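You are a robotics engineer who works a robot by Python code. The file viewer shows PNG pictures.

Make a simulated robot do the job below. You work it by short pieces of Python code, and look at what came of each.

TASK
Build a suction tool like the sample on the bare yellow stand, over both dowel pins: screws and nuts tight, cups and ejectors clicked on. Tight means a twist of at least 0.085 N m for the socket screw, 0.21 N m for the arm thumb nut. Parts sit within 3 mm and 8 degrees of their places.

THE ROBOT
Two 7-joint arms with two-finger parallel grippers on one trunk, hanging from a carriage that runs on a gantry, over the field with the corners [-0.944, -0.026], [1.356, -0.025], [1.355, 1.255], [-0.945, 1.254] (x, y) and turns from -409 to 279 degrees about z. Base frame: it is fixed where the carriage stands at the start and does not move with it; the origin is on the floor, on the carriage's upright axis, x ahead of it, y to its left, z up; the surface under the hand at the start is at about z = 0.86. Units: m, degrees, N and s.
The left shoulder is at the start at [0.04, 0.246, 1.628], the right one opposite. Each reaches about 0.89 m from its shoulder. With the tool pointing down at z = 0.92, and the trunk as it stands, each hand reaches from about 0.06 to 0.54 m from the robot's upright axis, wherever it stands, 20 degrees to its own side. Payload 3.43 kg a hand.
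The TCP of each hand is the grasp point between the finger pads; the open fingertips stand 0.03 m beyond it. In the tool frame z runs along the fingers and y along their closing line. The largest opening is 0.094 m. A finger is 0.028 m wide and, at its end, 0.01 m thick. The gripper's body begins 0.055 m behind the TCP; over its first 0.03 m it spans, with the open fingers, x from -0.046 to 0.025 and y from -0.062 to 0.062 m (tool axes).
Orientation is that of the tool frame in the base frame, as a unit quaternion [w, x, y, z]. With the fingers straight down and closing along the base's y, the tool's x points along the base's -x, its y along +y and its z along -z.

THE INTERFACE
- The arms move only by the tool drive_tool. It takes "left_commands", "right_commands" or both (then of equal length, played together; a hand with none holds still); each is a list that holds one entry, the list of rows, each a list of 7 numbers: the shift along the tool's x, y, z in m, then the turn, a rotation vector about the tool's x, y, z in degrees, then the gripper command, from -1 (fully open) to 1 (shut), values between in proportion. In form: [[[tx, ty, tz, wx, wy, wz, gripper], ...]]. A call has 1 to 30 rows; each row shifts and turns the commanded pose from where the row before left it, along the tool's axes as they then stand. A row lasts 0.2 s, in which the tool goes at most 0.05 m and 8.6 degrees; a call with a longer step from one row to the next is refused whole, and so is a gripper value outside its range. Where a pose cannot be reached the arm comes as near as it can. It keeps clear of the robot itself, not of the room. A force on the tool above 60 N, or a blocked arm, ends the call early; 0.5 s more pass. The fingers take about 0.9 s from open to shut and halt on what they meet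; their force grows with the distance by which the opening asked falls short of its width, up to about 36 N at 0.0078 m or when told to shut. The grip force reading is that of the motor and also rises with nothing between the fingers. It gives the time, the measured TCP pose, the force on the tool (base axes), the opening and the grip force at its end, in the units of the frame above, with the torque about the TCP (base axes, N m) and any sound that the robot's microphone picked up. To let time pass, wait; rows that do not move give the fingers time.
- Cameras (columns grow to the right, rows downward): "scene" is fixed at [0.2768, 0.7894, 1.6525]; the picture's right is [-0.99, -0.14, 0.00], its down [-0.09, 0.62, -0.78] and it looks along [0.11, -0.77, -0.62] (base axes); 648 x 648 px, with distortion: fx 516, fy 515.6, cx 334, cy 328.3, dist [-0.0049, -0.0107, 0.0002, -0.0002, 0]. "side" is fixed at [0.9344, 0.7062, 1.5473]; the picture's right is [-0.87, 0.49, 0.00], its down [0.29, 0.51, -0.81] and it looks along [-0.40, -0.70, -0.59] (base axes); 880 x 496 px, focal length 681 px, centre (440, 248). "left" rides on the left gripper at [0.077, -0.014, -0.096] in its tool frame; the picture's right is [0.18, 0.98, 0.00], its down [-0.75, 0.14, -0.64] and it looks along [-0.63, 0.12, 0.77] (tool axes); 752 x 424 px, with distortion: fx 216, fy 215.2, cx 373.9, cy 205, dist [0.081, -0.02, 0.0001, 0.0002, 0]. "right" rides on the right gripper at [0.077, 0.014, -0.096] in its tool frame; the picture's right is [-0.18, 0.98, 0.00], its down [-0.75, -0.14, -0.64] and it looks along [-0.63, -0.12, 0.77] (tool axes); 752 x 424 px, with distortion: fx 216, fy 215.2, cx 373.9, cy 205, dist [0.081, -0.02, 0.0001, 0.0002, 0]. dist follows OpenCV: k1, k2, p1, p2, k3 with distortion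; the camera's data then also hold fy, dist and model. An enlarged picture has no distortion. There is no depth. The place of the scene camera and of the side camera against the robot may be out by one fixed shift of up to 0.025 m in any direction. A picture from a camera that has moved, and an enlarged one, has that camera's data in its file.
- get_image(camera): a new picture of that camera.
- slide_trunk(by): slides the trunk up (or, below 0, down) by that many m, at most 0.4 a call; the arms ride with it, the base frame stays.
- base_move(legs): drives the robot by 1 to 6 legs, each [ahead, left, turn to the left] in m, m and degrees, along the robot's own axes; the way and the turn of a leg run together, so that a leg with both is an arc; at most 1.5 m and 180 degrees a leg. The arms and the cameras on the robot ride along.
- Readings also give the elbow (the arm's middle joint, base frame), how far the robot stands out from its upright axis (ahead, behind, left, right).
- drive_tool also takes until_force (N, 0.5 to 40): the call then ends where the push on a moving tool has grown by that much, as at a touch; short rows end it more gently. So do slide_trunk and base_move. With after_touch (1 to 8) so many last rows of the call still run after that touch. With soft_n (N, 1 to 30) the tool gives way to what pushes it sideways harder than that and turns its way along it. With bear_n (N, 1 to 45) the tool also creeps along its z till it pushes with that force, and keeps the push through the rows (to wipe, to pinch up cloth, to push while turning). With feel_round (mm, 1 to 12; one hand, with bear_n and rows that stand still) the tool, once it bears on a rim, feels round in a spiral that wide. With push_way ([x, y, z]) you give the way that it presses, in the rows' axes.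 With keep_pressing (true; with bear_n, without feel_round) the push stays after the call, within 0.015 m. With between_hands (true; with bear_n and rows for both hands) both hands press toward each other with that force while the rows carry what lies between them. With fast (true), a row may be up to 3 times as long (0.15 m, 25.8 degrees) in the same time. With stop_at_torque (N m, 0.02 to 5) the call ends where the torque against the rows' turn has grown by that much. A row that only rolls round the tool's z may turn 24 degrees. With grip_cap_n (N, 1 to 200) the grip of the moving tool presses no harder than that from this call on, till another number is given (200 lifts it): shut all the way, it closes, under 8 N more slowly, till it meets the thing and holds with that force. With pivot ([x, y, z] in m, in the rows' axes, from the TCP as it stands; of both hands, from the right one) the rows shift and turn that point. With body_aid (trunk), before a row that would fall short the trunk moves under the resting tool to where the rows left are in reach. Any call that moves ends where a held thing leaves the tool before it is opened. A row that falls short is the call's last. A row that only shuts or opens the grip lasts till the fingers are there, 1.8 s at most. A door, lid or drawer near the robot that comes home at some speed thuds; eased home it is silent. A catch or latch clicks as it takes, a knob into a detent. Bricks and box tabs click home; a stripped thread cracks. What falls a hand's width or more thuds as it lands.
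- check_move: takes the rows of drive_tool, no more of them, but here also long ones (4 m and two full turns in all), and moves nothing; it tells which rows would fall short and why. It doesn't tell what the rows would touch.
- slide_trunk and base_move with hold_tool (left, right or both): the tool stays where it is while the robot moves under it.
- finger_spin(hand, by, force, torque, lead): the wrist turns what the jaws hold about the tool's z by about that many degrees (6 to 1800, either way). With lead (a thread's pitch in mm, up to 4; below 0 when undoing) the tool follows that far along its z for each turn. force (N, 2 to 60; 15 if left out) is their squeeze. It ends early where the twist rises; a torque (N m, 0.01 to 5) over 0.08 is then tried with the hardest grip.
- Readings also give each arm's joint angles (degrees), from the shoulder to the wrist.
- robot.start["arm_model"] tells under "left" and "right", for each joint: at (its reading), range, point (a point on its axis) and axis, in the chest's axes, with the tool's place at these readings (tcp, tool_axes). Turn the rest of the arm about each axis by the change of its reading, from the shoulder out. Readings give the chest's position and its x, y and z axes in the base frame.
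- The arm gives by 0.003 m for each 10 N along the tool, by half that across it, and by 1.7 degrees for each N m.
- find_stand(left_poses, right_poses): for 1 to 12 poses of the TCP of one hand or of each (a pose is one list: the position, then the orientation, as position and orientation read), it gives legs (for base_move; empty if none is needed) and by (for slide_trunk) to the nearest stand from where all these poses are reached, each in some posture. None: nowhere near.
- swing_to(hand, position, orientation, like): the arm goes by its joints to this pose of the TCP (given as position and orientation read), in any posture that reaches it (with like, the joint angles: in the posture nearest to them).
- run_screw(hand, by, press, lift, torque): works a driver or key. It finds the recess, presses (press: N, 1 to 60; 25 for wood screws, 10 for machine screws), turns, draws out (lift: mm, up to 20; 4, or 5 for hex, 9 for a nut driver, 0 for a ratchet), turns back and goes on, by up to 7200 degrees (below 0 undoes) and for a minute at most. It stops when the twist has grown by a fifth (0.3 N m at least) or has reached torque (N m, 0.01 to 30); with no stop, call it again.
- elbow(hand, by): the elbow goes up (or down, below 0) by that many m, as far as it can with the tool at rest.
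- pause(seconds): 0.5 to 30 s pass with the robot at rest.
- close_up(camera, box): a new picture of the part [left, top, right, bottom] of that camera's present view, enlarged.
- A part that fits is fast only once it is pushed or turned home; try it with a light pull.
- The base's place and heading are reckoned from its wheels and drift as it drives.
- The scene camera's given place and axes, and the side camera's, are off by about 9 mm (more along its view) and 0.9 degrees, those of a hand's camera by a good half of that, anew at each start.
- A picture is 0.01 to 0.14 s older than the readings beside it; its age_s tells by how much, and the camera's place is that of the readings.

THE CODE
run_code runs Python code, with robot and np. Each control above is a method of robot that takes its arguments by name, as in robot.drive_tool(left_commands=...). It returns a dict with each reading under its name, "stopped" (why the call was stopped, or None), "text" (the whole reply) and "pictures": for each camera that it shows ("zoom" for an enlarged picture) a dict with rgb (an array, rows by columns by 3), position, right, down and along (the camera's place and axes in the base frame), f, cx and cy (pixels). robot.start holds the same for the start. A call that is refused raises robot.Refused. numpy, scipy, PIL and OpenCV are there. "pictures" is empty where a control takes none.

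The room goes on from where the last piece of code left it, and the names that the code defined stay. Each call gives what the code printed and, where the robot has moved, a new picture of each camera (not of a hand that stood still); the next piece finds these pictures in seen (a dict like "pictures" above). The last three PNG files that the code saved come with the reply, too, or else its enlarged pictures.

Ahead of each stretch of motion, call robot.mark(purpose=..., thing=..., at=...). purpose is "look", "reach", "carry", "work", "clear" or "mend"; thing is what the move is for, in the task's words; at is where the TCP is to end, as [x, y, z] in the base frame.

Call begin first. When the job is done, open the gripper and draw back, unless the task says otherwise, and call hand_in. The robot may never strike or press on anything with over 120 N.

Request:
begin()

```text
The code runs in /workdir/runs/start0.
time_s: 0.0
left_position: [0.52, 0.2587, 1.1853]
left_orientation: [0.0, 0.0, 1.0, 0.0]
left_wrist_force: [1.0, 0.0, -0.1]
left_torque: [0.01, 0.01, -0.02]
left_grip_width: 0.0939
left_finger_force: 0.1
left_joint angles: [18.7, -5.8, 15.2, 86.8, -37.5, -106.9, 23.6]
left_elbow: [0.1779, 0.2191, 1.3181]
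right_position: [0.6223, -0.2241, 1.1975]
right_orientation: [0.0, 0.0, 1.0, 0.0]
right_wrist_force: [-0.7, 0.1, 0.5]
right_torque: [-0.02, 0.03, 0.03]
right_grip_width: 0.094
right_finger_force: 0.0
right_joint angles: [35.4, -1.3, -2.0, 62.2, 0.8, -97.6, 1.5]
right_elbow: [0.2595, -0.2378, 1.3716]
trunk travel left (down, up): [-0.781, 0.0]
robot x, y, heading: [-0.0008, -0.0012, 0.1]
stands out: [0.669, 0.094, 0.342, 0.305]
chest position: [-0.0014, -0.0011, 1.6278]
chest axes: [[1.0, 0.0, 0.0], [0.0, 1.0, 0.0], [0.0, 0.0, 1.0]]
at 0 s; pictures: scene, right, left, side
```

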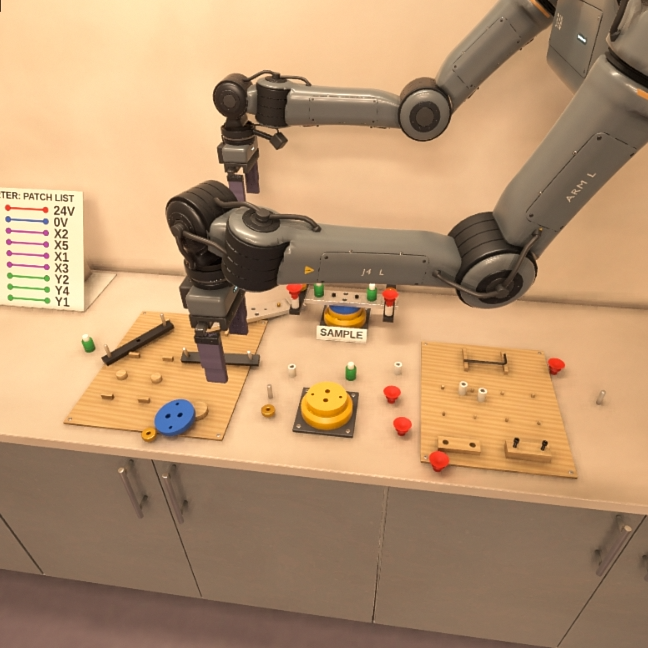

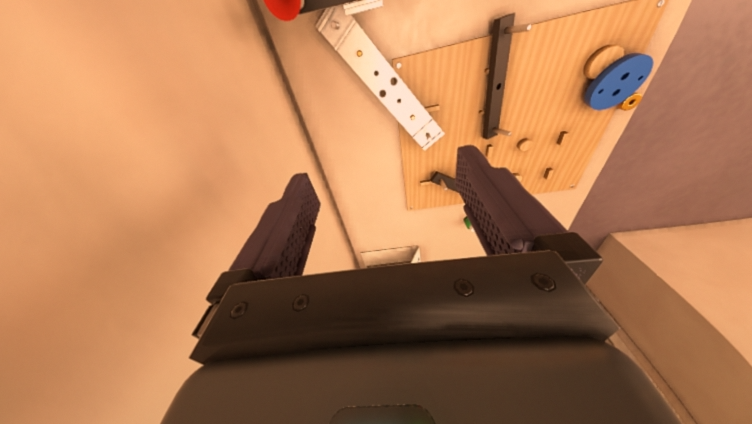

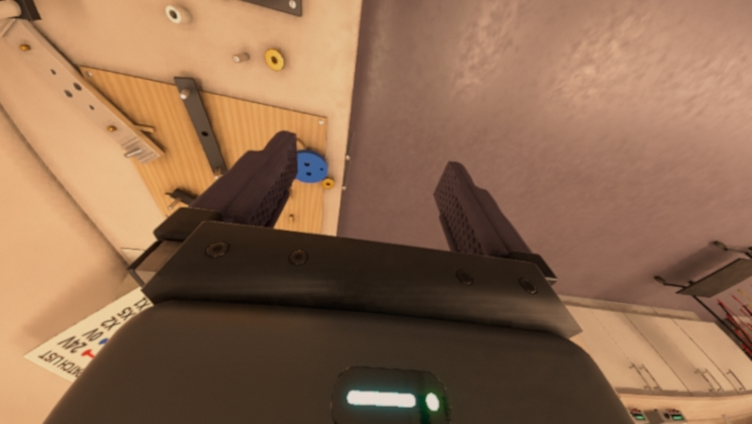

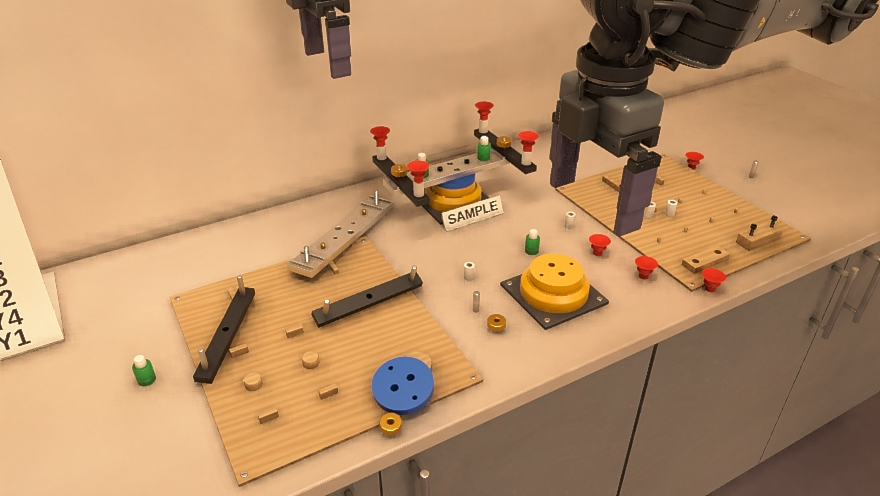

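```python
from PIL import Image
import cv2, json
def cu(cam, box, name):
    r=robot.close_up(camera=cam, box=box)
    p=r['pictures']['zoom']
    Image.fromarray(p['rgb']).save(name)
    return p
print(robot.start.keys())
for k,p in robot.start['pictures'].items():
    print(k,{a:b for a,b in p.items() if a!='rgb'})
print(robot.start['arm_model'])
Z={}
Z['s_sample']=cu('side',[360,90,550,240],'a.png')
Z['c_sample']=cu('scene',[280,260,410,350],'b.png')
print({a:b for a,b in Z['s_sample'].items() if a!='rgb'}, Z['s_sample']['rgb'].shape)
```

```text
dict_keys(['stopped', 'text', 'time_s', 'left_position', 'left_orientation', 'left_wrist_force', 'left_torque', 'left_grip_width', 'left_finger_force', 'left_joint angles', 'left_elbow', 'right_position', 'right_orientation', 'right_wrist_force', 'right_torque', 'right_grip_width', 'right_finger_force', 'right_joint angles', 'right_elbow', 'trunk travel left (down, up)', 'robot x, y, heading', 'stands out', 'chest position', 'chest axes', 'pictures', 'arm_model'])
scene {'position': array([0.2768, 0.7894, 1.6525]), 'right': array([-0.9904, -0.1383,  0.    ]), 'down': array([-0.0864,  0.6184, -0.7811]), 'along': array([ 0.108 , -0.7736, -0.6244]), 'f': 516.0, 'cx': 334.0, 'cy': 328.3, 'fy': 515.6, 'dist': array([-0.0049, -0.0107,  0.0002, -0.0002,  0.    ]), 'model': 'radial', 'age_s': 0.107}
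right {'position': array([ 0.5455, -0.2104,  1.2932]), 'right': array([1.852e-01, 9.827e-01, 7.000e-04]), 'down': array([ 0.7536, -0.1425,  0.6417]), 'along': array([ 0.6306, -0.1183, -0.767 ]), 'f': 216.0, 'cx': 373.9, 'cy': 205.0, 'fy': 215.2, 'dist': array([ 0.081 , -0.02  ,  0.0001,  0.0002,  0.    ]), 'model': 'radial', 'age_s': 0.109}
left {'position': array([0.4428, 0.2435, 1.2827]), 'right': array([-0.1832,  0.9831, -0.0011]), 'down': array([0.7535, 0.1411, 0.6421]), 'along': array([ 0.6315,  0.1169, -0.7666]), 'f': 216.0, 'cx': 373.9, 'cy': 205.0, 'fy': 215.2, 'dist': array([ 0.081 , -0.02  ,  0.0001,  0.0002,  0.    ]), 'model': 'radial', 'age_s': 0.089}
side {'position': array([0.9344, 0.7062, 1.5473]), 'right': array([-0.8723,  0.4891,  0.    ]), 'down': array([ 0.2883,  0.5141, -0.8078]), 'along': array([-0.3951, -0.7046, -0.5894]), 'f': 681.4, 'cx': 440.0, 'cy': 248.0, 'age_s': 0.11}
{'left': {'at': [18.69, -5.85, 15.19, 86.79, -37.5, -106.91, 23.57], 'range': [[-66.0, 170.0], [-23.0, 147.0], [-147.0, 147.0], [2.0, 144.0], [-84.0, 84.0], [-115.0, 115.0], [-172.0, 172.0]], 'point': [[0.04, 0.1732, 0.0], [0.04, 0.2462, 0.0], [0.0724, 0.2358, -0.0958], [0.1769, 0.2198, -0.3104], [0.451, 0.2882, -0.2749], [0.5196, 0.2583, -0.2522], [0.5196, 0.2583, -0.3072]], 'axis': [[0.0, -1.0, 0.0], [0.9473, 0.0, 0.3205], [-0.3188, 0.1019, 0.9423], [0.2166, -0.9601, 0.1771], [-0.2667, 0.1163, 0.9567], [-0.3999, -0.9165, 0.0], [0.0, 0.0, 1.0]], 'slides': [False, False, False, False, False, False, False], 'tcp': [0.5196, 0.2583, -0.4422], 'tool_axes': [[-1.0, 0.0001, 0.0], [0.0001, 1.0, 0.0], [0.0, 0.0, -1.0]]}, 'right': {'at': [35.35, -1.25, -1.95, 62.22, 0.84, -97.59, 1.49], 'range': [[-66.0, 170.0], [-23.0, 147.0], [-147.0, 147.0], [2.0, 144.0], [-84.0, 84.0], [-115.0, 115.0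], [-172.0, 172.0]], 'point': [[0.04, -0.1732, 0.0], [0.04, -0.2462, 0.0], [0.0988, -0.244, -0.0829], [0.2615, -0.2377, -0.2581], [0.5459, -0.2262, -0.2518], [0.6234, -0.2242, -0.2414], [0.6234, -0.2242, -0.2964]], 'axis': [[0.0, -1.0, 0.0], [-0.8156, 0.0, -0.5786], [0.5784, 0.0219, -0.8154], [0.0404, -0.9992, 0.0019], [0.1321, 0.0035, -0.9912], [0.0259, -0.9997, 0.0], [0.0, 0.0, -1.0]], 'slides': [False, False, False, False, False, False, False], 'tcp': [0.6234, -0.2242, -0.4314], 'tool_axes': [[-1.0, 0.0, 0.0], [0.0, 1.0, 0.0], [0.0, 0.0, -1.0]]}}
{'position': array([0.9344, 0.7062, 1.5473]), 'right': array([-0.8723,  0.4891,  0.    ]), 'down': array([ 0.2883,  0.5141, -0.8078]), 'along': array([-0.3951, -0.7046, -0.5894]), 'f': 2253.1, 'cx': 390.4, 'cy': 522.5, 'age_s': 0.11} (496, 880, 3)
at 0 s; pictures: a.png, b.png
```

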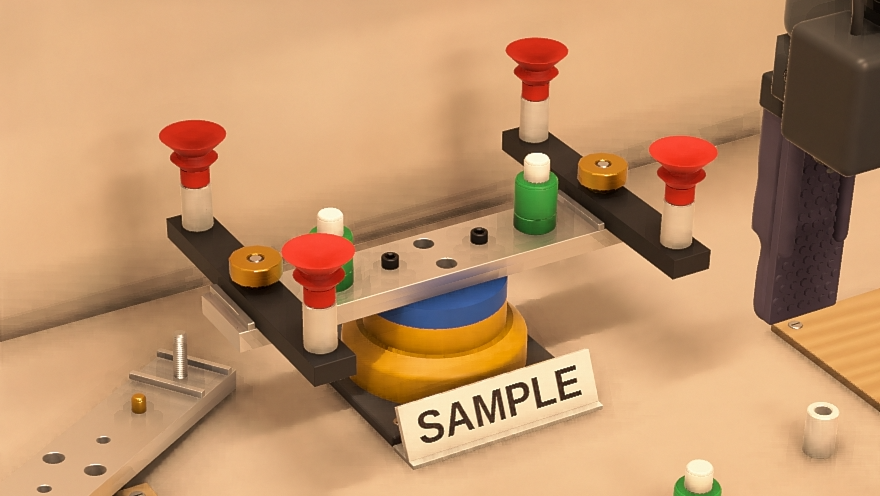

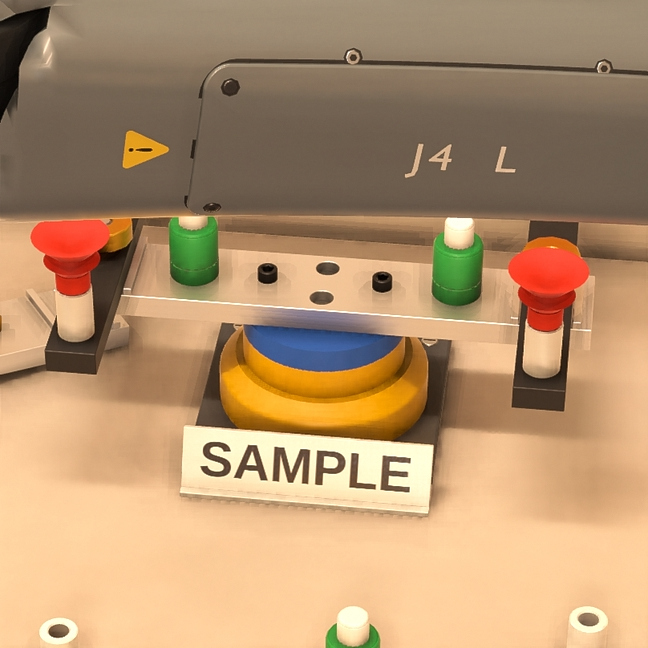

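```python
Z['s_stand']=cu('side',[450,200,680,340],'a.png')
Z['s_left']=cu('side',[170,180,440,400],'b.png')
Z['s_right']=cu('side',[580,140,820,300],'c.png')
```

```text
at 0 s; pictures: a.png, b.png, c.png
```

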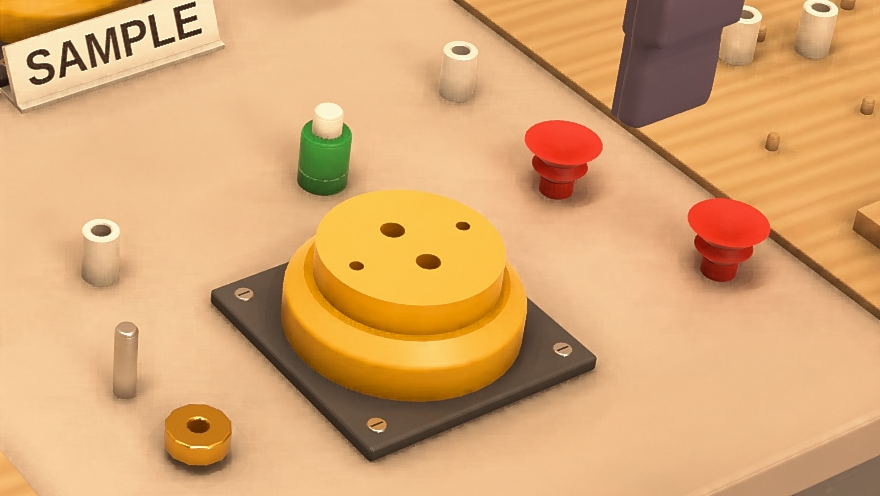

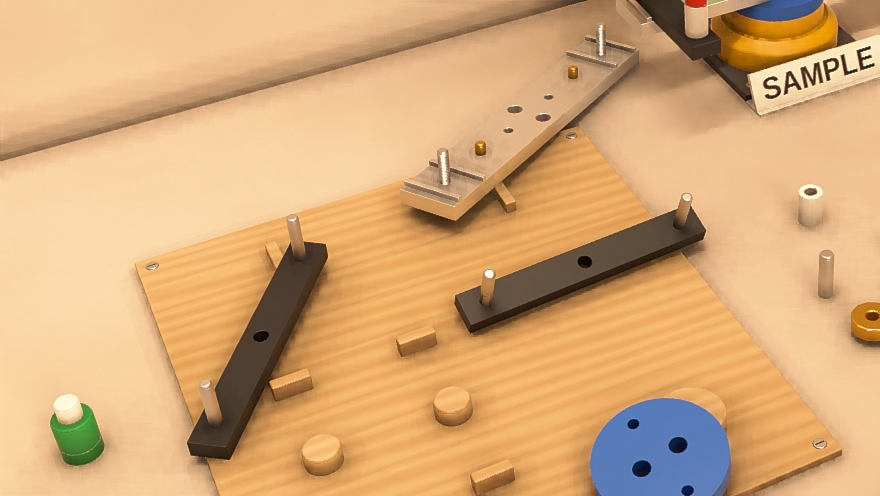

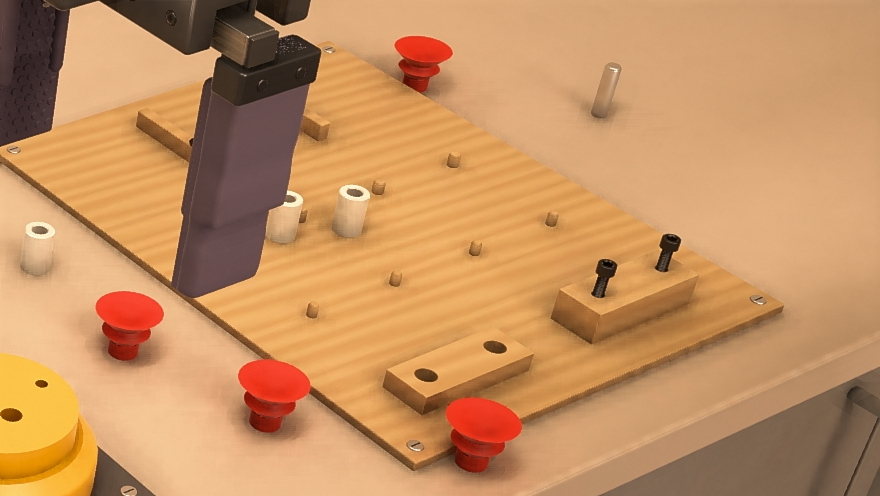

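```python
Z['c_stand']=cu('scene',[255,340,415,450],'a.png')
Z['c_left']=cu('scene',[70,280,290,450],'b.png')
Z['c_right']=cu('scene',[410,320,620,490],'c.png')
```

```text
at 0 s; pictures: a.png, b.png, c.png
```

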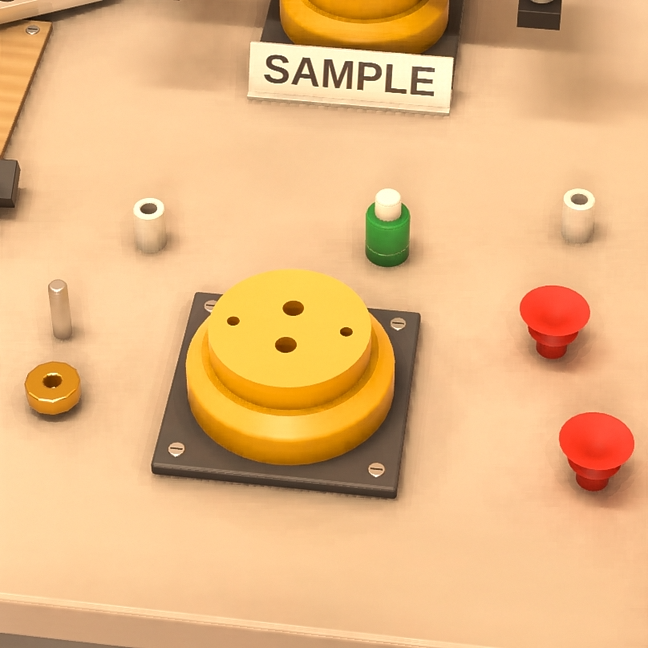

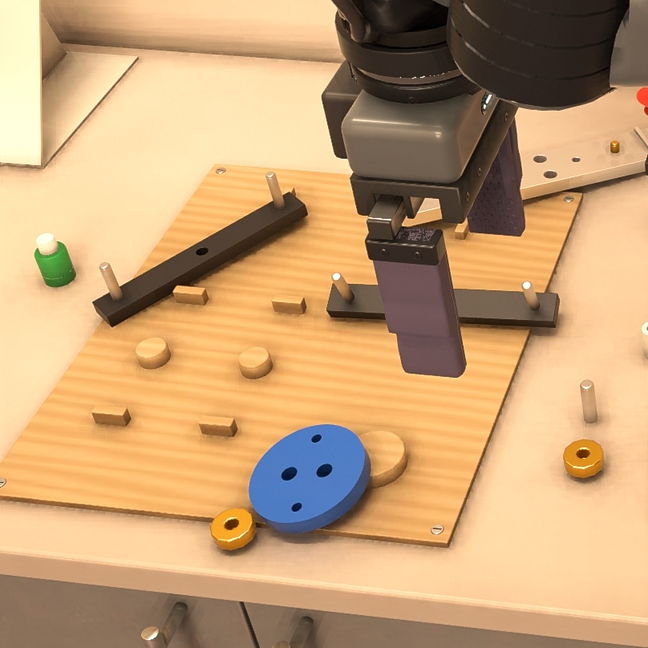

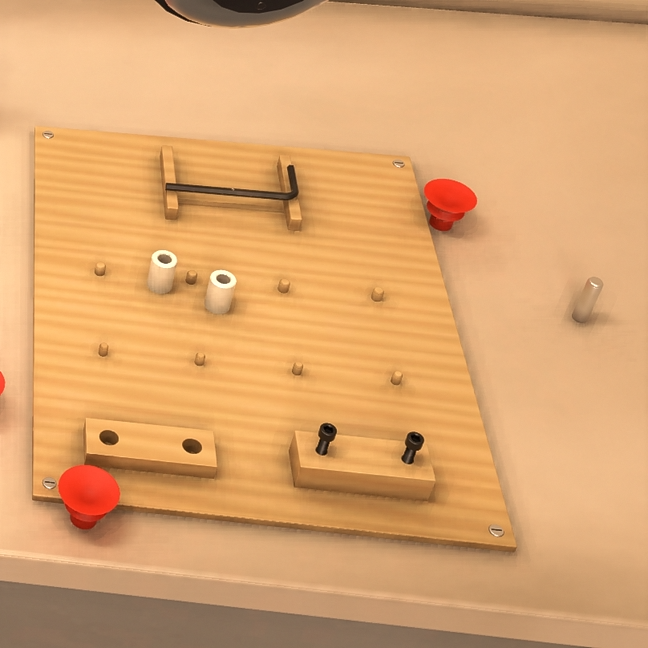

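```python
import pickle, time
from scipy.spatial.transform import Rotation as Rot
from scipy.optimize import least_squares
def zoom(cam, box):
    return robot.close_up(camera=cam, box=[float(b) for b in box])['pictures']['zoom']
def mosaic(cam, region, base, k=6):
    # returns a pinhole picture at k times of region
    H,W=base['rgb'].shape[:2]
    bw,bh=W/k,H/k
    x0,y0,x1,y1=region
    f=base['f']*k
    cx=(base['cx']-x0)*k; cy=(base['cy']-y0)*k
    out=np.zeros((int((y1-y0)*k),int((x1-x0)*k),3),np.uint8)
    xs=np.arange(x0,x1,bw*0.92); ys=np.arange(y0,y1,bh*0.9)
    for y in ys:
        for x in xs:
            xx=min(x,W-bw); yy=min(y,H-bh)
            p=zoom(cam,[xx,yy,xx+bw,yy+bh])
            s=f/p['f']
            M=np.array([[s,0,cx-s*p['cx']],[0,s,cy-s*p['cy']]])
            w=cv2.warpAffine(p['rgb'],M,(out.shape[1],out.shape[0]),flags=cv2.INTER_LINEAR)
            m=np.zeros(p['rgb'].shape[:2],np.uint8); m[2:-2,2:-2]=255
            m=cv2.warpAffine(m,M,(out.shape[1],out.shape[0]),flags=cv2.INTER_NEAREST)
            out[m>0]=w[m>0]
    d={a:p[a] for a in ['position','right','down','along']}
    d.update(rgb=out,f=f,cx=cx,cy=cy)
    return d
t=time.time()
S0=robot.start['pictures']
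MC=mosaic('scene',[50,160,630,490],S0['scene'])
print(time.time()-t)
MS=mosaic('side',[120,0,820,490],S0['side'])
print(time.time()-t, MC['rgb'].shape, MS['rgb'].shape)
pickle.dump((MC,MS),open('m0.pkl','wb'))
Image.fromarray(MC['rgb']).resize((1160,660)).save('a.png')
Image.fromarray(MS['rgb']).resize((1050,735)).save('b.png')
```

```text
25.545443296432495
75.39589929580688 (1980, 3480, 3) (2940, 4200, 3)
at 0 s; pictures: a.png, b.png
```

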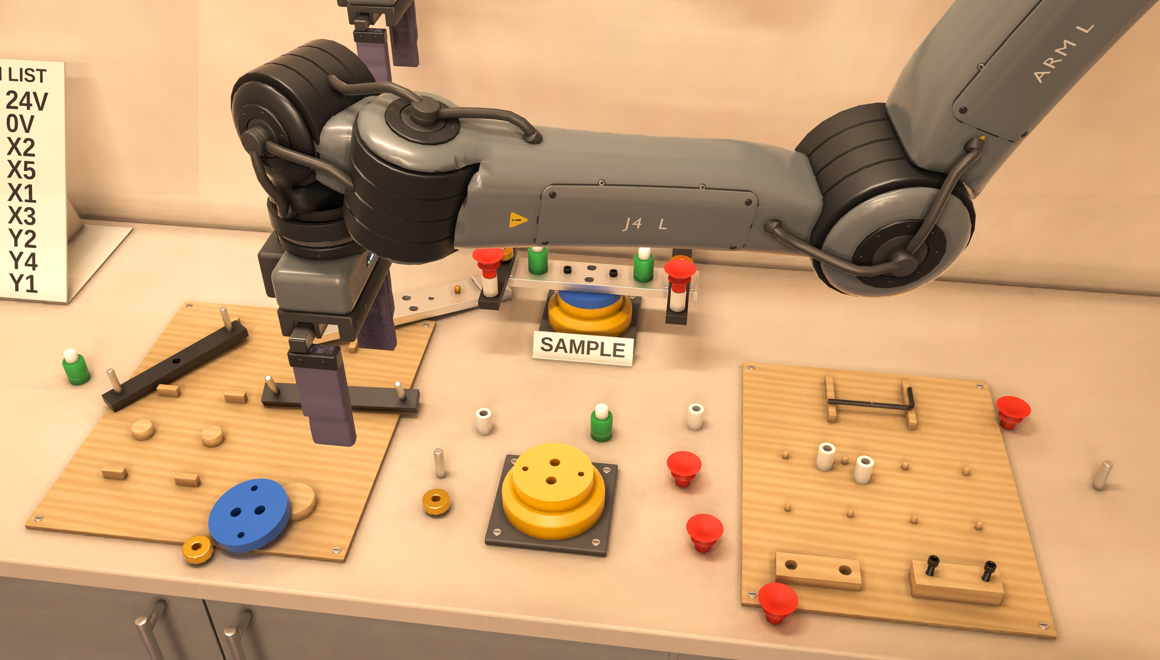

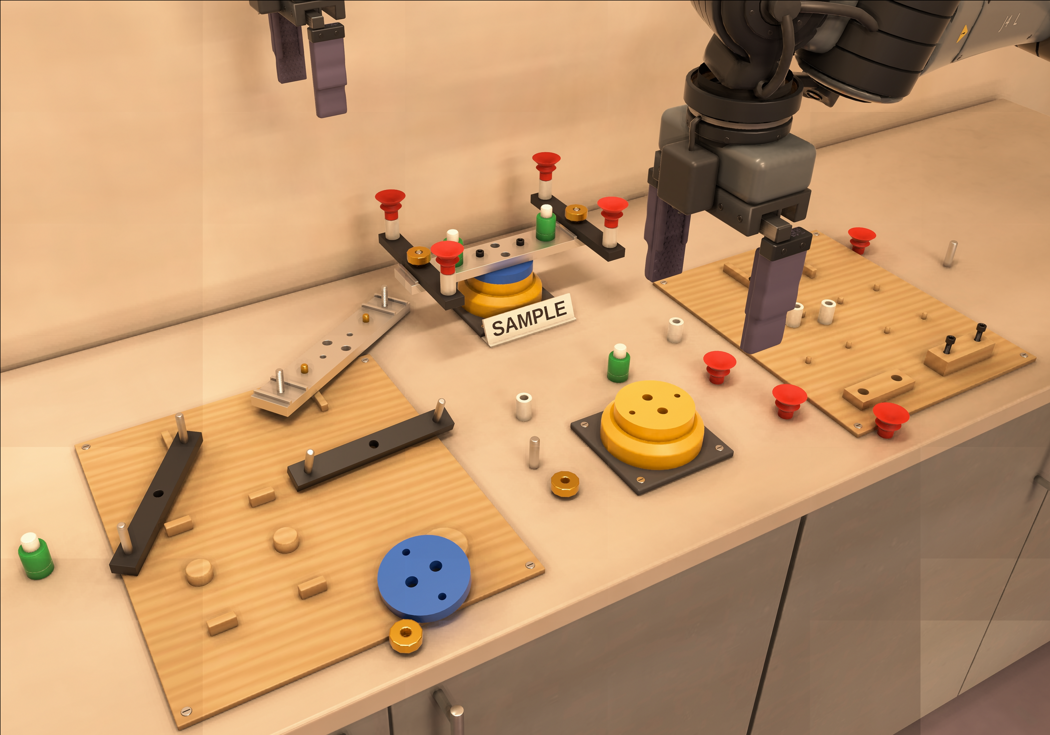

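```python
def ray(p,uv):
    u,v=uv
    if p.get('dist') is not None:
        K=np.array([[p['f'],0,p['cx']],[0,p.get('fy',p['f']),p['cy']],[0,0,1]])
        x,y=cv2.undistortPointsIter(np.array([[[u,v]]],float),K,np.array(p['dist']),None,None,(3,50,1e-9))[0,0]
    else:
        x=(u-p['cx'])/p['f']; y=(v-p['cy'])/p['f']
    d=x*np.array(p['right'])+y*np.array(p['down'])+np.array(p['along'])
    return np.array(p['position']),d/np.linalg.norm(d)
def proj(p,X):
    X=np.asarray(X,float); d=X-np.array(p['position'])
    z=d@np.array(p['along']); x=d@np.array(p['right'])/z; y=d@np.array(p['down'])/z
    if p.get('dist') is not None:
        k1,k2,p1,p2,k3=p['dist']; r2=x*x+y*y; g=1+k1*r2+k2*r2*r2+k3*r2**3
        x,y=x*g+2*p1*x*y+p2*(r2+2*x*x), y*g+p1*(r2+2*y*y)+2*p2*x*y
    return np.stack([p['cx']+p['f']*x,p['cy']+p.get('fy',p['f'])*y],-1)
def tri(obs):
    A=np.zeros((3,3));b=np.zeros(3)
    rs=[ray(p,uv) for p,uv in obs]
    for o,d in rs:
        M=np.eye(3)-np.outer(d,d);A+=M;b+=M@o
    X=np.linalg.solve(A,b)
    return X,[float(np.linalg.norm(np.cross(X-o,d))) for o,d in rs]
def onz(p,uv,z):
    o,d=ray(p,uv); return o+d*(z-o[2])/d[2]
def tiles(p,pts,name,h=40,s=2.5,cols=6):
    ims=[]
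    for k,uv in pts.items():
        M=np.array([[s,0,h*s-s*uv[0]],[0,s,h*s-s*uv[1]]])
        n=int(2*h*s)
        t=cv2.warpAffine(p['rgb'],M,(n,n),flags=cv2.INTER_CUBIC)
        c=n//2
        for a in range(-h+10,h,10):
            q=int(c+a*s); cv2.line(t,(q,0),(q,4),(0,255,255),1); cv2.line(t,(0,q),(4,q),(0,255,255),1)
        cv2.line(t,(c-6,c),(c+6,c),(0,255,0),1);cv2.line(t,(c,c-6),(c,c+6),(0,255,0),1)
        cv2.putText(t,str(k),(6,n-6),0,0.5,(0,0,0),3);cv2.putText(t,str(k),(6,n-6),0,0.5,(255,255,255),1)
        ims.append(t)
    while len(ims)%cols: ims.append(np.zeros_like(ims[0]))
    Image.fromarray(np.vstack([np.hstack(ims[i:i+cols]) for i in range(0,len(ims),cols)])).save(name)
def crop(p,box,name,s=1.0,step=50):
    x0,y0,x1,y1=box
    M=np.array([[s,0,-s*x0],[0,s,-s*y0]],float)
    t=cv2.warpAffine(p['rgb'],M,(int((x1-x0)*s),int((y1-y0)*s)),flags=cv2.INTER_CUBIC)
    Image.fromarray(t).save(name)
F={ # scene(/3), side(/4)
'LB_fl':((38,518.5),(186.5,712)),'LB_fr':((336,551),(530,566)),'LB_bl':((189,306.5),(86,447.5)),'LB_br':((426.5,324.5),(366,361.5)),
'RB_fl':((751.5,595.5),(857.5,427)),'RB_fr':((1043,627),(1025,356.5)),'RB_bl':((751.5,367.5),(663,284)),'RB_br':((979.5,386.5),(815.5,236)),
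'st_fl':((497,531.5),(640.5,480)),'st_fr':((595.5,541.5),(719.5,448)),'st_br':((606.5,470),None),'st_bl':(None,(584.5,424.5)),
'hF':((551,480.5),(662.5,411)),'hB':((554.5,462.5),(647.5,397.5)),'hL':((525,468.5),(632,413)),'hR':((581,474),(677,395.5)),
'dL':((235.5,512.5),(411.5,581.5)),'dR':((260,510.5),(435.5,566)),'dB':((254.5,488.5),(406,552)),'dF':((240.5,535),(442,596)),
'a1h':((177,361),(158,493.5)),'w1':((791,565),(863.5,391.5)),'w2':((845.5,570),(896,378)),
'smB':((591.5,267.5),(495,245.5)),'smF':((589,280),(505.5,254.5)),
'bB':((406,298.5),(326.5,343)),'bF':((413,308.5),(346.5,348.5)),'bR':((431,298.5),(350,334.5)),
}
FC={k:np.array(v[0])*3+1 for k,v in F.items() if v[0]}
FS={k:np.array(v[1])*4+1.5 for k,v in F.items() if v[1]}
tiles(MC,FC,'a.png',h=30,s=3);tiles(MS,FS,'b.png',h=30,s=3)
```

```text
Traceback (most recent call last):
  File "code5", line 58, in <module>
    tiles(MC,FC,'a.png',h=30,s=3);tiles(MS,FS,'b.png',h=30,s=3)
    ~~~~~^^^^^^^^^^^^^^^^^^^^^^^^
  File "code5", line 32, in tiles
    t=cv2.warpAffine(p['rgb'],M,(n,n),flags=cv2.INTER_CUBIC)
cv2.error: OpenCV(4.12.0) /io/opencv/modules/imgproc/src/imgwarp.cpp:2729: error: (-215:Assertion failed) (M0.type() == CV_32F || M0.type() == CV_64F) && M0.rows == 2 && M0.cols == 3 in function 'warpAffine'
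at 0 s; pictures: none, as the robot has not moved
```

```python
def tiles(p,pts,name,h=40,s=2.5,cols=6):
    ims=[]
    for k,uv in pts.items():
        M=np.array([[s,0,h*s-s*uv[0]],[0,s,h*s-s*uv[1]]],float)
        n=int(2*h*s)
        t=cv2.warpAffine(p['rgb'],M,(n,n),flags=cv2.INTER_CUBIC)
        c=n//2
        for a in range(-h+10,h,10):
            q=int(c+a*s); cv2.line(t,(q,0),(q,4),(0,255,255),1); cv2.line(t,(0,q),(4,q),(0,255,255),1)
        cv2.line(t,(c-6,c),(c+6,c),(0,255,0),1);cv2.line(t,(c,c-6),(c,c+6),(0,255,0),1)
        cv2.putText(t,str(k),(6,n-6),0,0.5,(0,0,0),3);cv2.putText(t,str(k),(6,n-6),0,0.5,(255,255,255),1)
        ims.append(t)
    while len(ims)%cols: ims.append(np.zeros_like(ims[0]))
    Image.fromarray(np.vstack([np.hstack(ims[i:i+cols]) for i in range(0,len(ims),cols)])).save(name)
tiles(MC,FC,'a.png',h=30,s=3);tiles(MS,FS,'b.png',h=30,s=3)
```

```text
at 0 s; pictures: a.png, b.png
```

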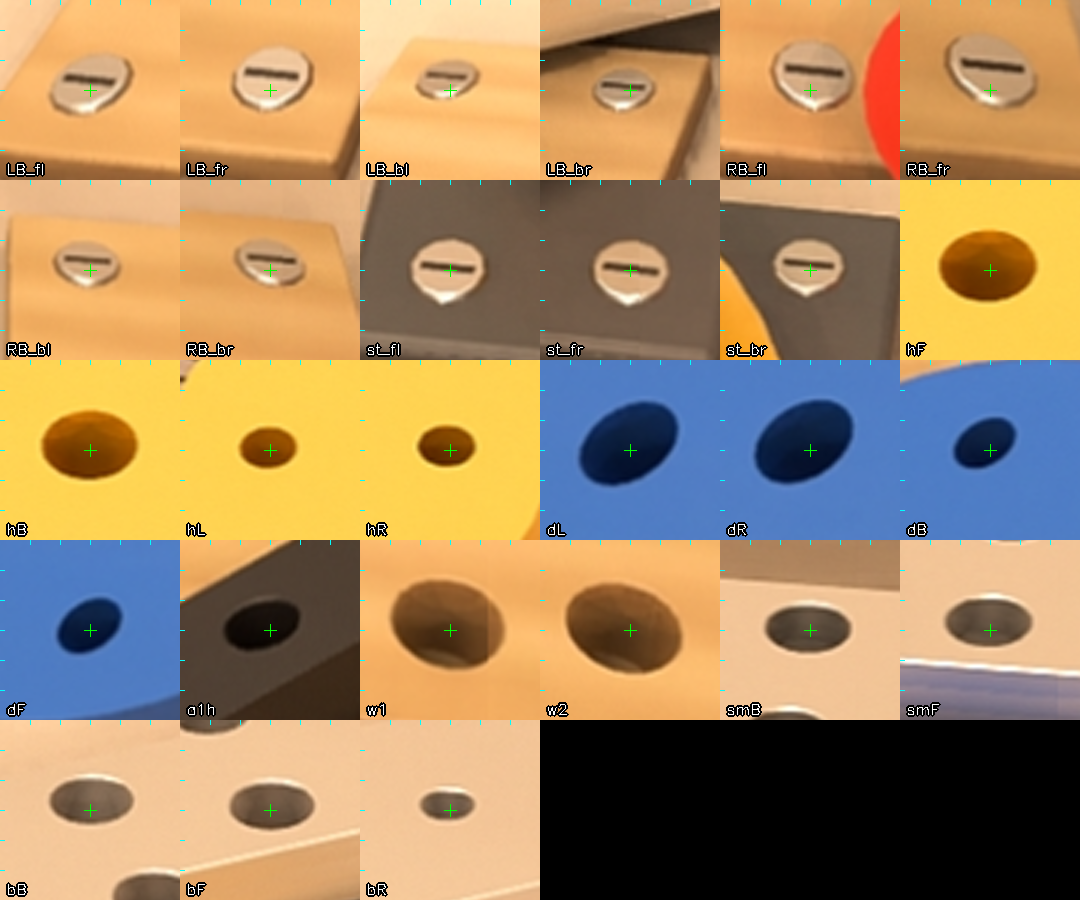

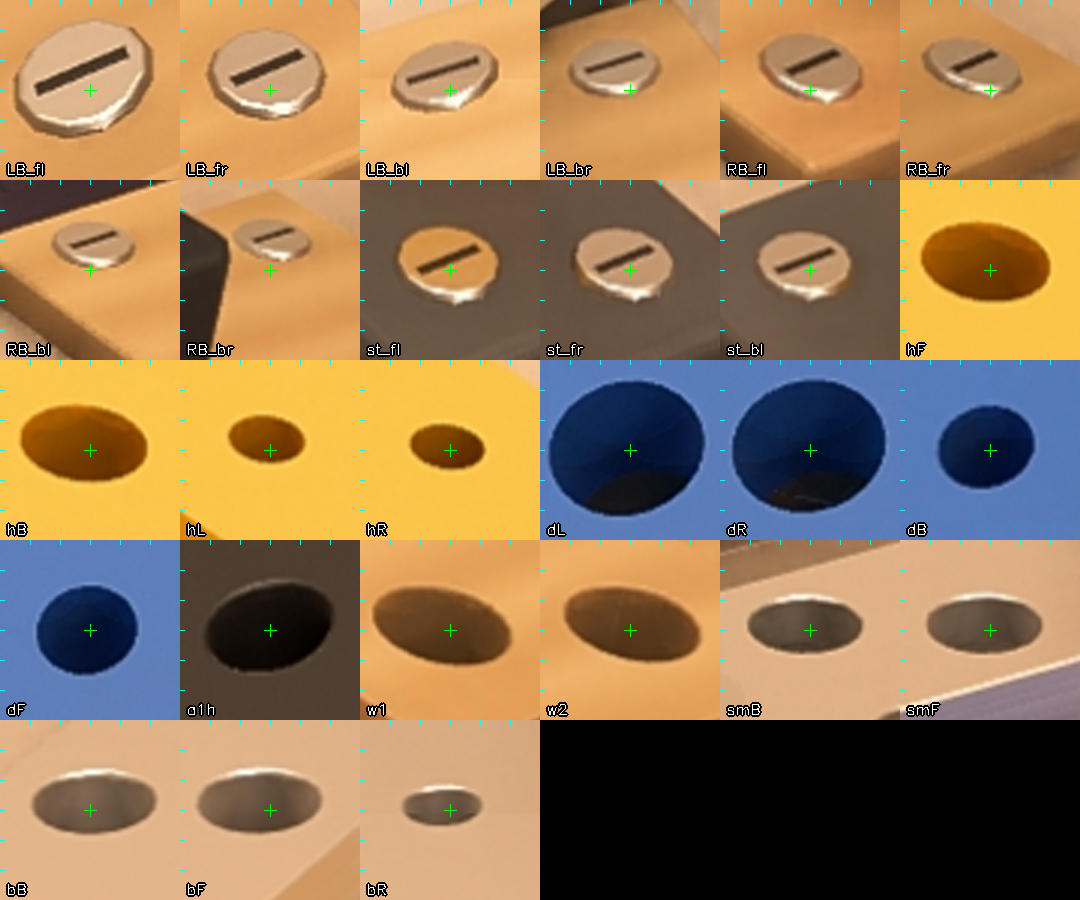

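```python
from scipy import ndimage as ndi
def blob(p,uv,h=30,frac=0.5,seed=6,ret=False,sign=1):
    u,v=int(round(uv[0])),int(round(uv[1]))
    g=p['rgb'][max(v-h,0):v+h+1,max(u-h,0):u+h+1].astype(float).sum(2)*sign
    oy,ox=max(v-h,0),max(u-h,0)
    g=ndi.gaussian_filter(g,0.6)
    cy,cx=v-oy,u-ox
    sub=g[cy-seed:cy+seed+1,cx-seed:cx+seed+1]
    i,j=np.unravel_index(sub.argmin(),sub.shape); i+=cy-seed;j+=cx-seed
    bg=np.median(g) if h>15 else np.percentile(g,60)
    thr=g[i,j]+(bg-g[i,j])*frac
    lab,_=ndi.label(g<thr); m=ndi.binary_fill_holes(lab==lab[i,j])
    yy,xx=np.nonzero(m)
    c=np.array([xx.mean()+ox,yy.mean()+oy])
    if ret:
        ev=np.linalg.eigvalsh(np.cov(np.stack([xx,yy])))
        return c,4*np.sqrt(ev)
    return c
SZ={}
for D,P in((FC,MC),(FS,MS)):
    for k in D:
        if k[:2] in('LB','RB','st'):
            D[k]=blob(P,D[k]+[-1,-5],h=12,frac=0.45,seed=5)
        else:
            D[k],sz=blob(P,D[k],h=36,frac=0.72,ret=True); SZ[k,id(P)]=sz
tiles(MC,FC,'a.png',h=30,s=3);tiles(MS,FS,'b.png',h=30,s=3)
for k in FC:
    if k in FS:
        X,e=tri([(MC,FC[k]),(MS,FS[k])]); 
        d=''
        if (k,id(MS)) in SZ: d=round(SZ[k,id(MS)][1]*((X-MS['position'])@MS['along'])/MS['f']*1000,1)
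        print(k,X.round(4),np.round(e[0]*2000,1),d)
```

```text
LB_fl [0.8957 0.1761 0.8702] 4.7 
LB_fr [0.5868 0.1782 0.8743] 3.0 
LB_bl [ 0.8951 -0.179   0.8727] 7.0 
LB_br [ 0.5873 -0.1759  0.8765] 5.2 
RB_fl [0.1914 0.181  0.8796] 0.6 
RB_fr [-0.0633  0.1829  0.8832] 0.8 
RB_bl [ 0.1925 -0.1437  0.8803] 2.9 
RB_br [-0.0622 -0.1411  0.8835] 1.5 
st_fl [0.4372 0.1389 0.8786] 2.4 
st_fr [0.3405 0.1397 0.88  ] 1.8 
hF [0.389  0.1034 0.9202] 2.6 10.8
hB [0.3891 0.0787 0.9203] 2.8 10.8
hL [0.4168 0.0908 0.92  ] 2.8 6.4
hR [0.3614 0.0912 0.9206] 2.5 6.4
dL [0.693  0.1581 0.8893] 3.8 11.2
dR [0.6686 0.1558 0.8937] 3.7 11.1
dB [0.6841 0.1296 0.8946] 4.0 7.2
dF [0.6774 0.1843 0.8884] 3.6 7.2
a1h [ 0.8516 -0.0555  0.8882] 6.3 10.4
w1 [0.1573 0.1519 0.8911] 0.8 12.5
w2 [0.1083 0.1523 0.8919] 0.4 12.6
smB [ 0.39   -0.2263  0.9448] 4.6 11.8
smF [ 0.3899 -0.2017  0.9447] 4.5 11.6
bB [ 0.619  -0.2076  0.8907] 5.7 12.1
bF [ 0.6047 -0.1873  0.8907] 5.4 11.8
bR [ 0.5891 -0.2131  0.8889] 5.5 7.8
at 0 s; pictures: a.png, b.png
```

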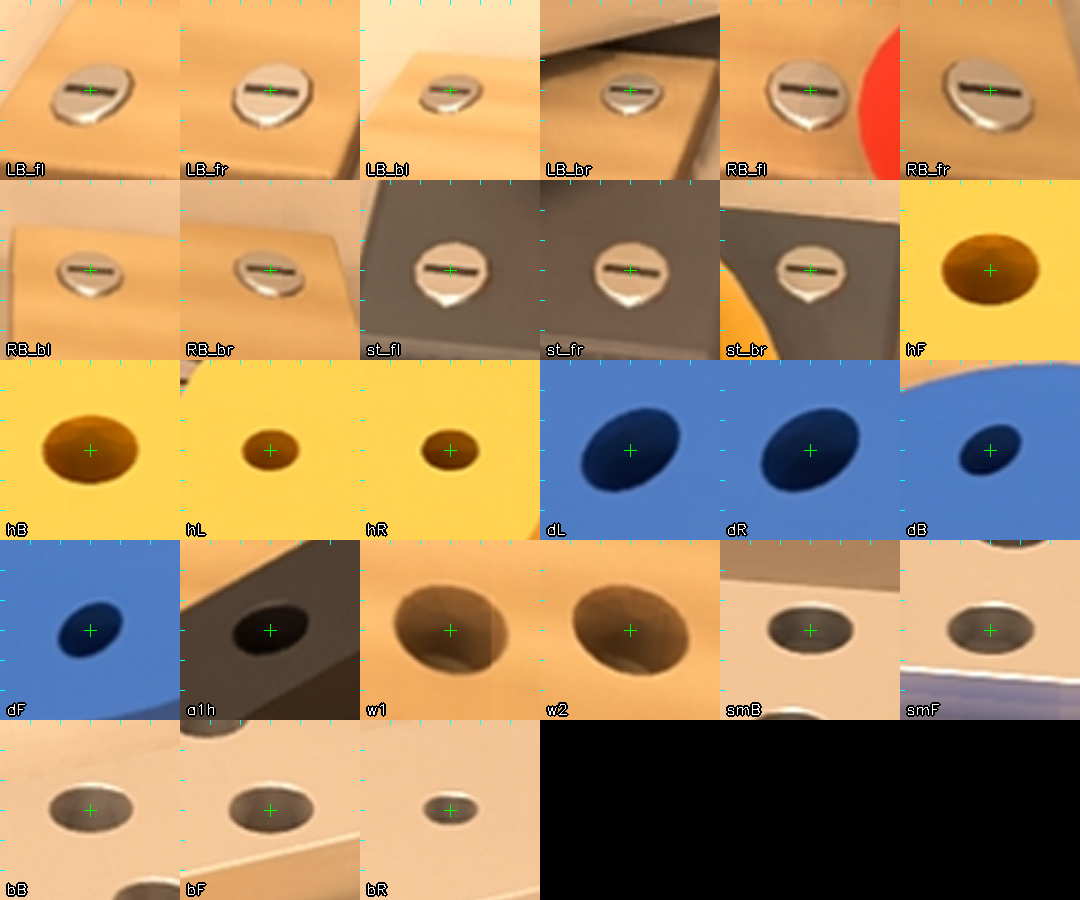

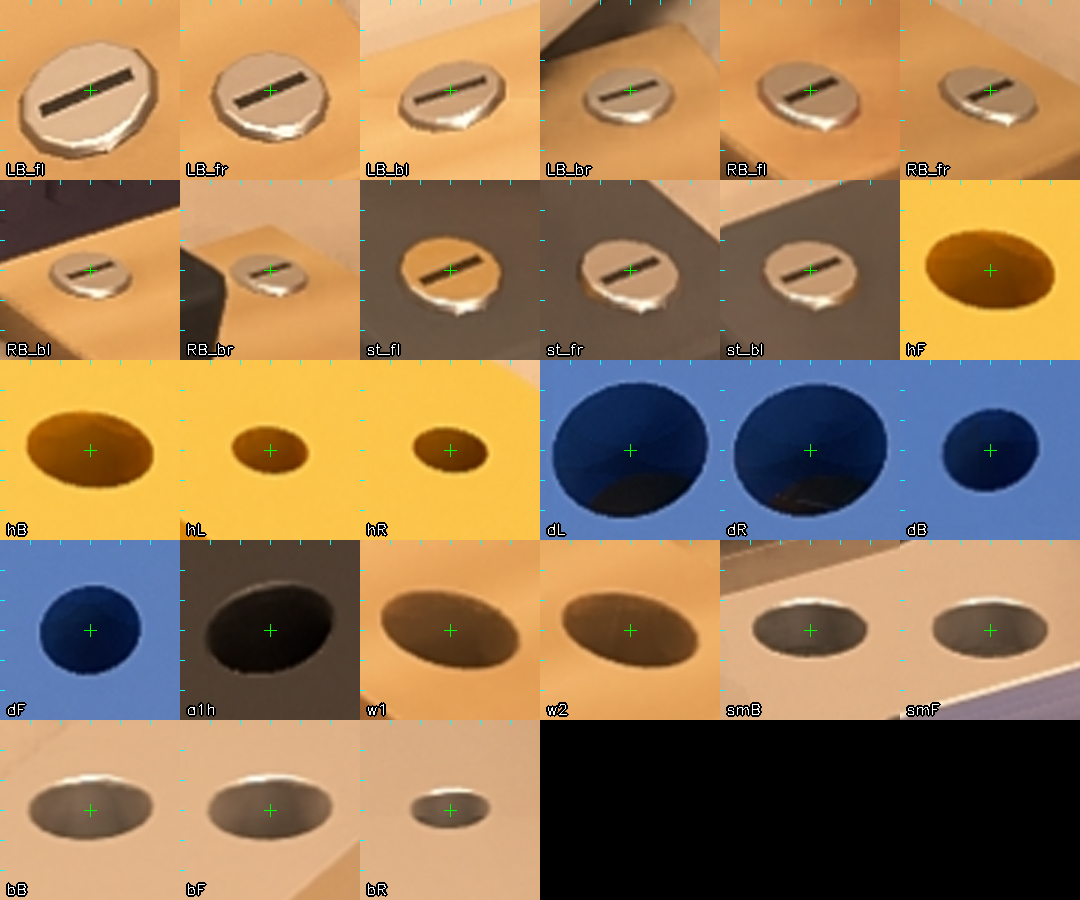

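```python
t=time.time()
ML0=mosaic('left',[0,0,500,260],S0['left'],k=4)
MR0=mosaic('right',[250,0,700,260],S0['right'],k=4)
print(time.time()-t)
Image.fromarray(ML0['rgb']).resize((1500,780)).save('a.png')
Image.fromarray(MR0['rgb']).resize((1350,780)).save('b.png')
print({a:b for a,b in ML0.items() if a!='rgb'})
```

```text
13.964887142181396
{'position': array([0.4428, 0.2435, 1.2827]), 'right': array([-0.1832,  0.9831, -0.0011]), 'down': array([0.7535, 0.1411, 0.6421]), 'along': array([ 0.6315,  0.1169, -0.7666]), 'f': 864.0, 'cx': 1495.6, 'cy': 820.0}
at 0 s; pictures: a.png, b.png
```

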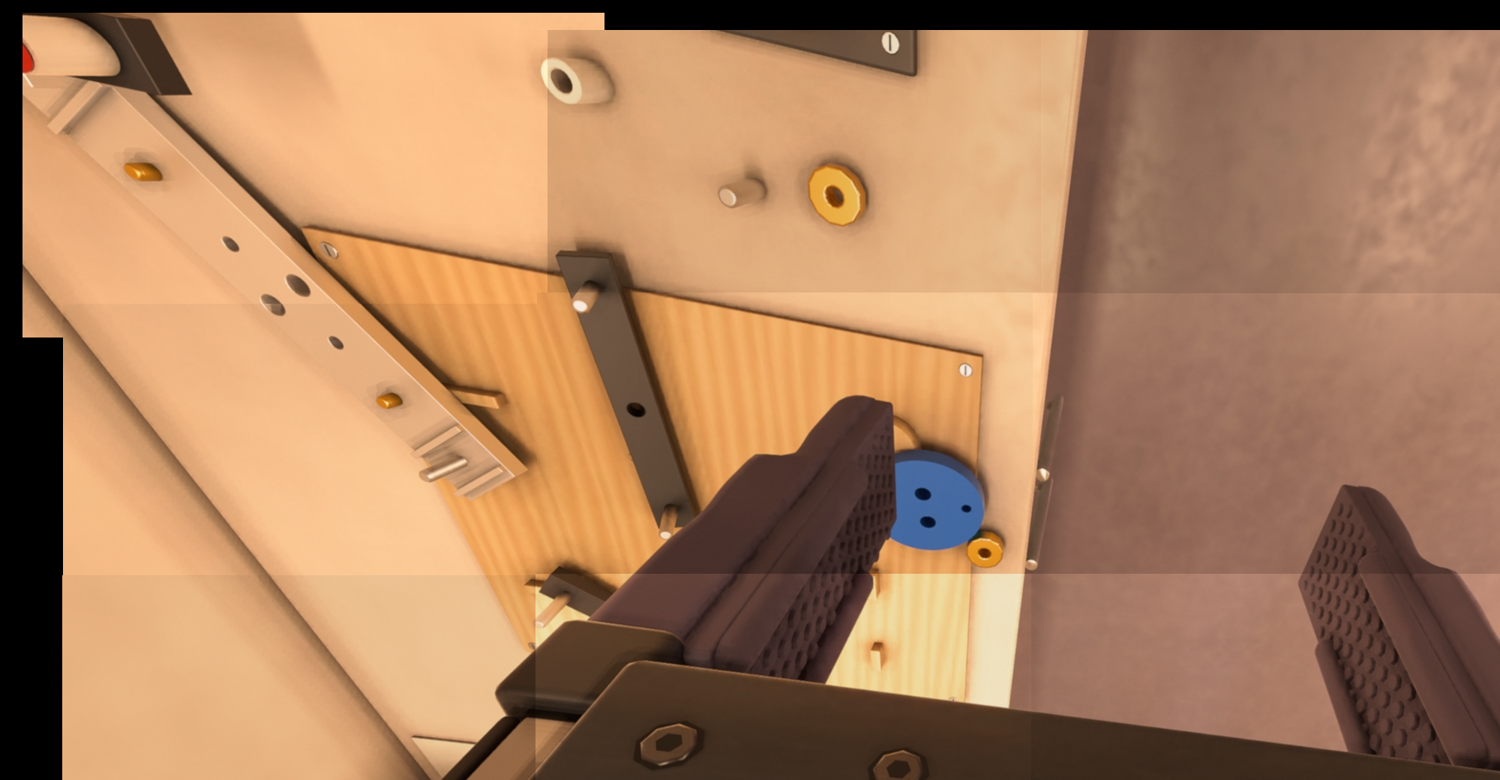

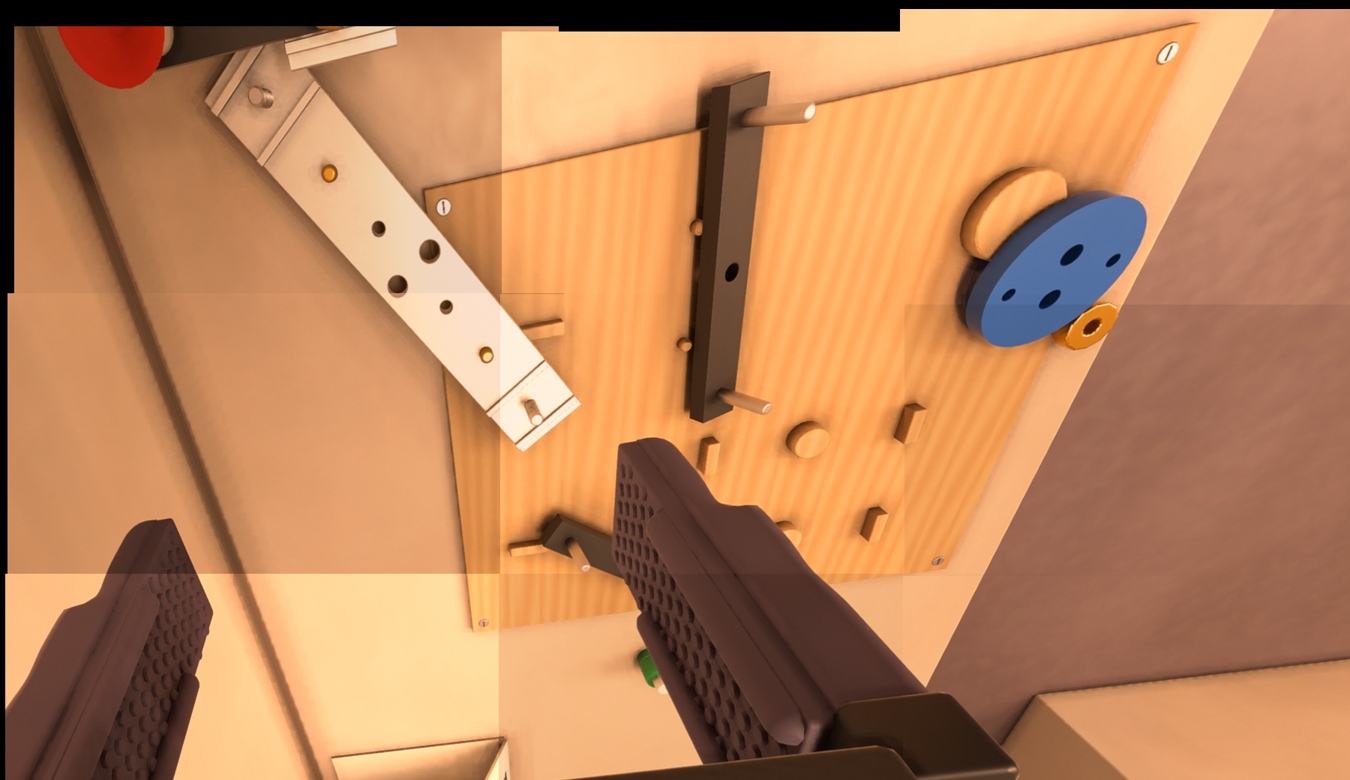

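```python
print({k:v for k,v in robot.start.items() if k not in('pictures','arm_model','text')})
FL={'st_fl':(890,43),'LB_br':(330,250),'LB_fr':(965,370),'dR':(923,494),'dL':(928,522),'dF':(966,509),'bB':(272,305),'bF':(298,286),'bR':(231,244),'bL':(336,343),'a2h':(636,410)}
FR={'LB_br':(443,207),'LB_fr':(1168,53),'LB_bl':(483.5,623),'LB_fl':(938,561),'dR':(1071,255),'dL':(1049,299),'dF':(1113,260),'dB':(1008,295),'bB':(397,285),'bF':(429,251),'bR':(378,229),'bL':(446,307),'a2h':(731,272)}
FL={k:np.array(v)/0.75 for k,v in FL.items()};FR={k:np.array(v)/0.75 for k,v in FR.items()}
for D,P in((FL,ML0),(FR,MR0)):
    for k in D:
        if k[:2] in('LB','RB','st'):
            D[k]=blob(P,D[k],h=8,frac=0.5,seed=3)
        else:
            D[k]=blob(P,D[k],h=26,frac=0.72,seed=3)
FS['bL']=blob(MS,(323*4+1,357.5*4),h=30,frac=.72); FS['a2h']=blob(MS,(374*4,444*4),h=36,frac=.72)
tiles(ML0,FL,'a.png',h=20,s=4.5);tiles(MR0,FR,'b.png',h=20,s=4.5)
im=np.zeros((900,1500,3),np.uint8)
def cr(p,box,s):
    x0,y0,x1,y1=box
    M=np.array([[s,0,-s*x0],[0,s,-s*y0]],float)
    return cv2.warpAffine(p['rgb'],M,(int((x1-x0)*s),int((y1-y0)*s)),flags=cv2.INTER_CUBIC)
im[:900,:750]=cr(MS,(2550,600,3300,1500),1)
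im[:900,750:]=cr(MC,(750,700,1333.4,1400),1.2858)[:900,:750]
Image.fromarray(im).save('c.png')
```

```text
{'stopped': None, 'time_s': 0.0, 'left_position': [0.52, 0.2587, 1.1853], 'left_orientation': [0.0, 0.0, 1.0, 0.0], 'left_wrist_force': [1.0, 0.0, -0.1], 'left_torque': [0.01, 0.01, -0.02], 'left_grip_width': 0.0939, 'left_finger_force': 0.1, 'left_joint angles': [18.7, -5.8, 15.2, 86.8, -37.5, -106.9, 23.6], 'left_elbow': [0.1779, 0.2191, 1.3181], 'right_position': [0.6223, -0.2241, 1.1975], 'right_orientation': [0.0, 0.0, 1.0, 0.0], 'right_wrist_force': [-0.7, 0.1, 0.5], 'right_torque': [-0.02, 0.03, 0.03], 'right_grip_width': 0.094, 'right_finger_force': 0.0, 'right_joint angles': [35.4, -1.3, -2.0, 62.2, 0.8, -97.6, 1.5], 'right_elbow': [0.2595, -0.2378, 1.3716], 'trunk travel left (down, up)': [-0.781, 0.0], 'robot x, y, heading': [-0.0008, -0.0012, 0.1], 'stands out': [0.669, 0.094, 0.342, 0.305], 'chest position': [-0.0014, -0.0011, 1.6278], 'chest axes': [[1.0, 0.0, 0.0], [0.0, 1.0, 0.0], [0.0, 0.0, 1.0]]}
at 0 s; pictures: a.png, b.png, c.png
```

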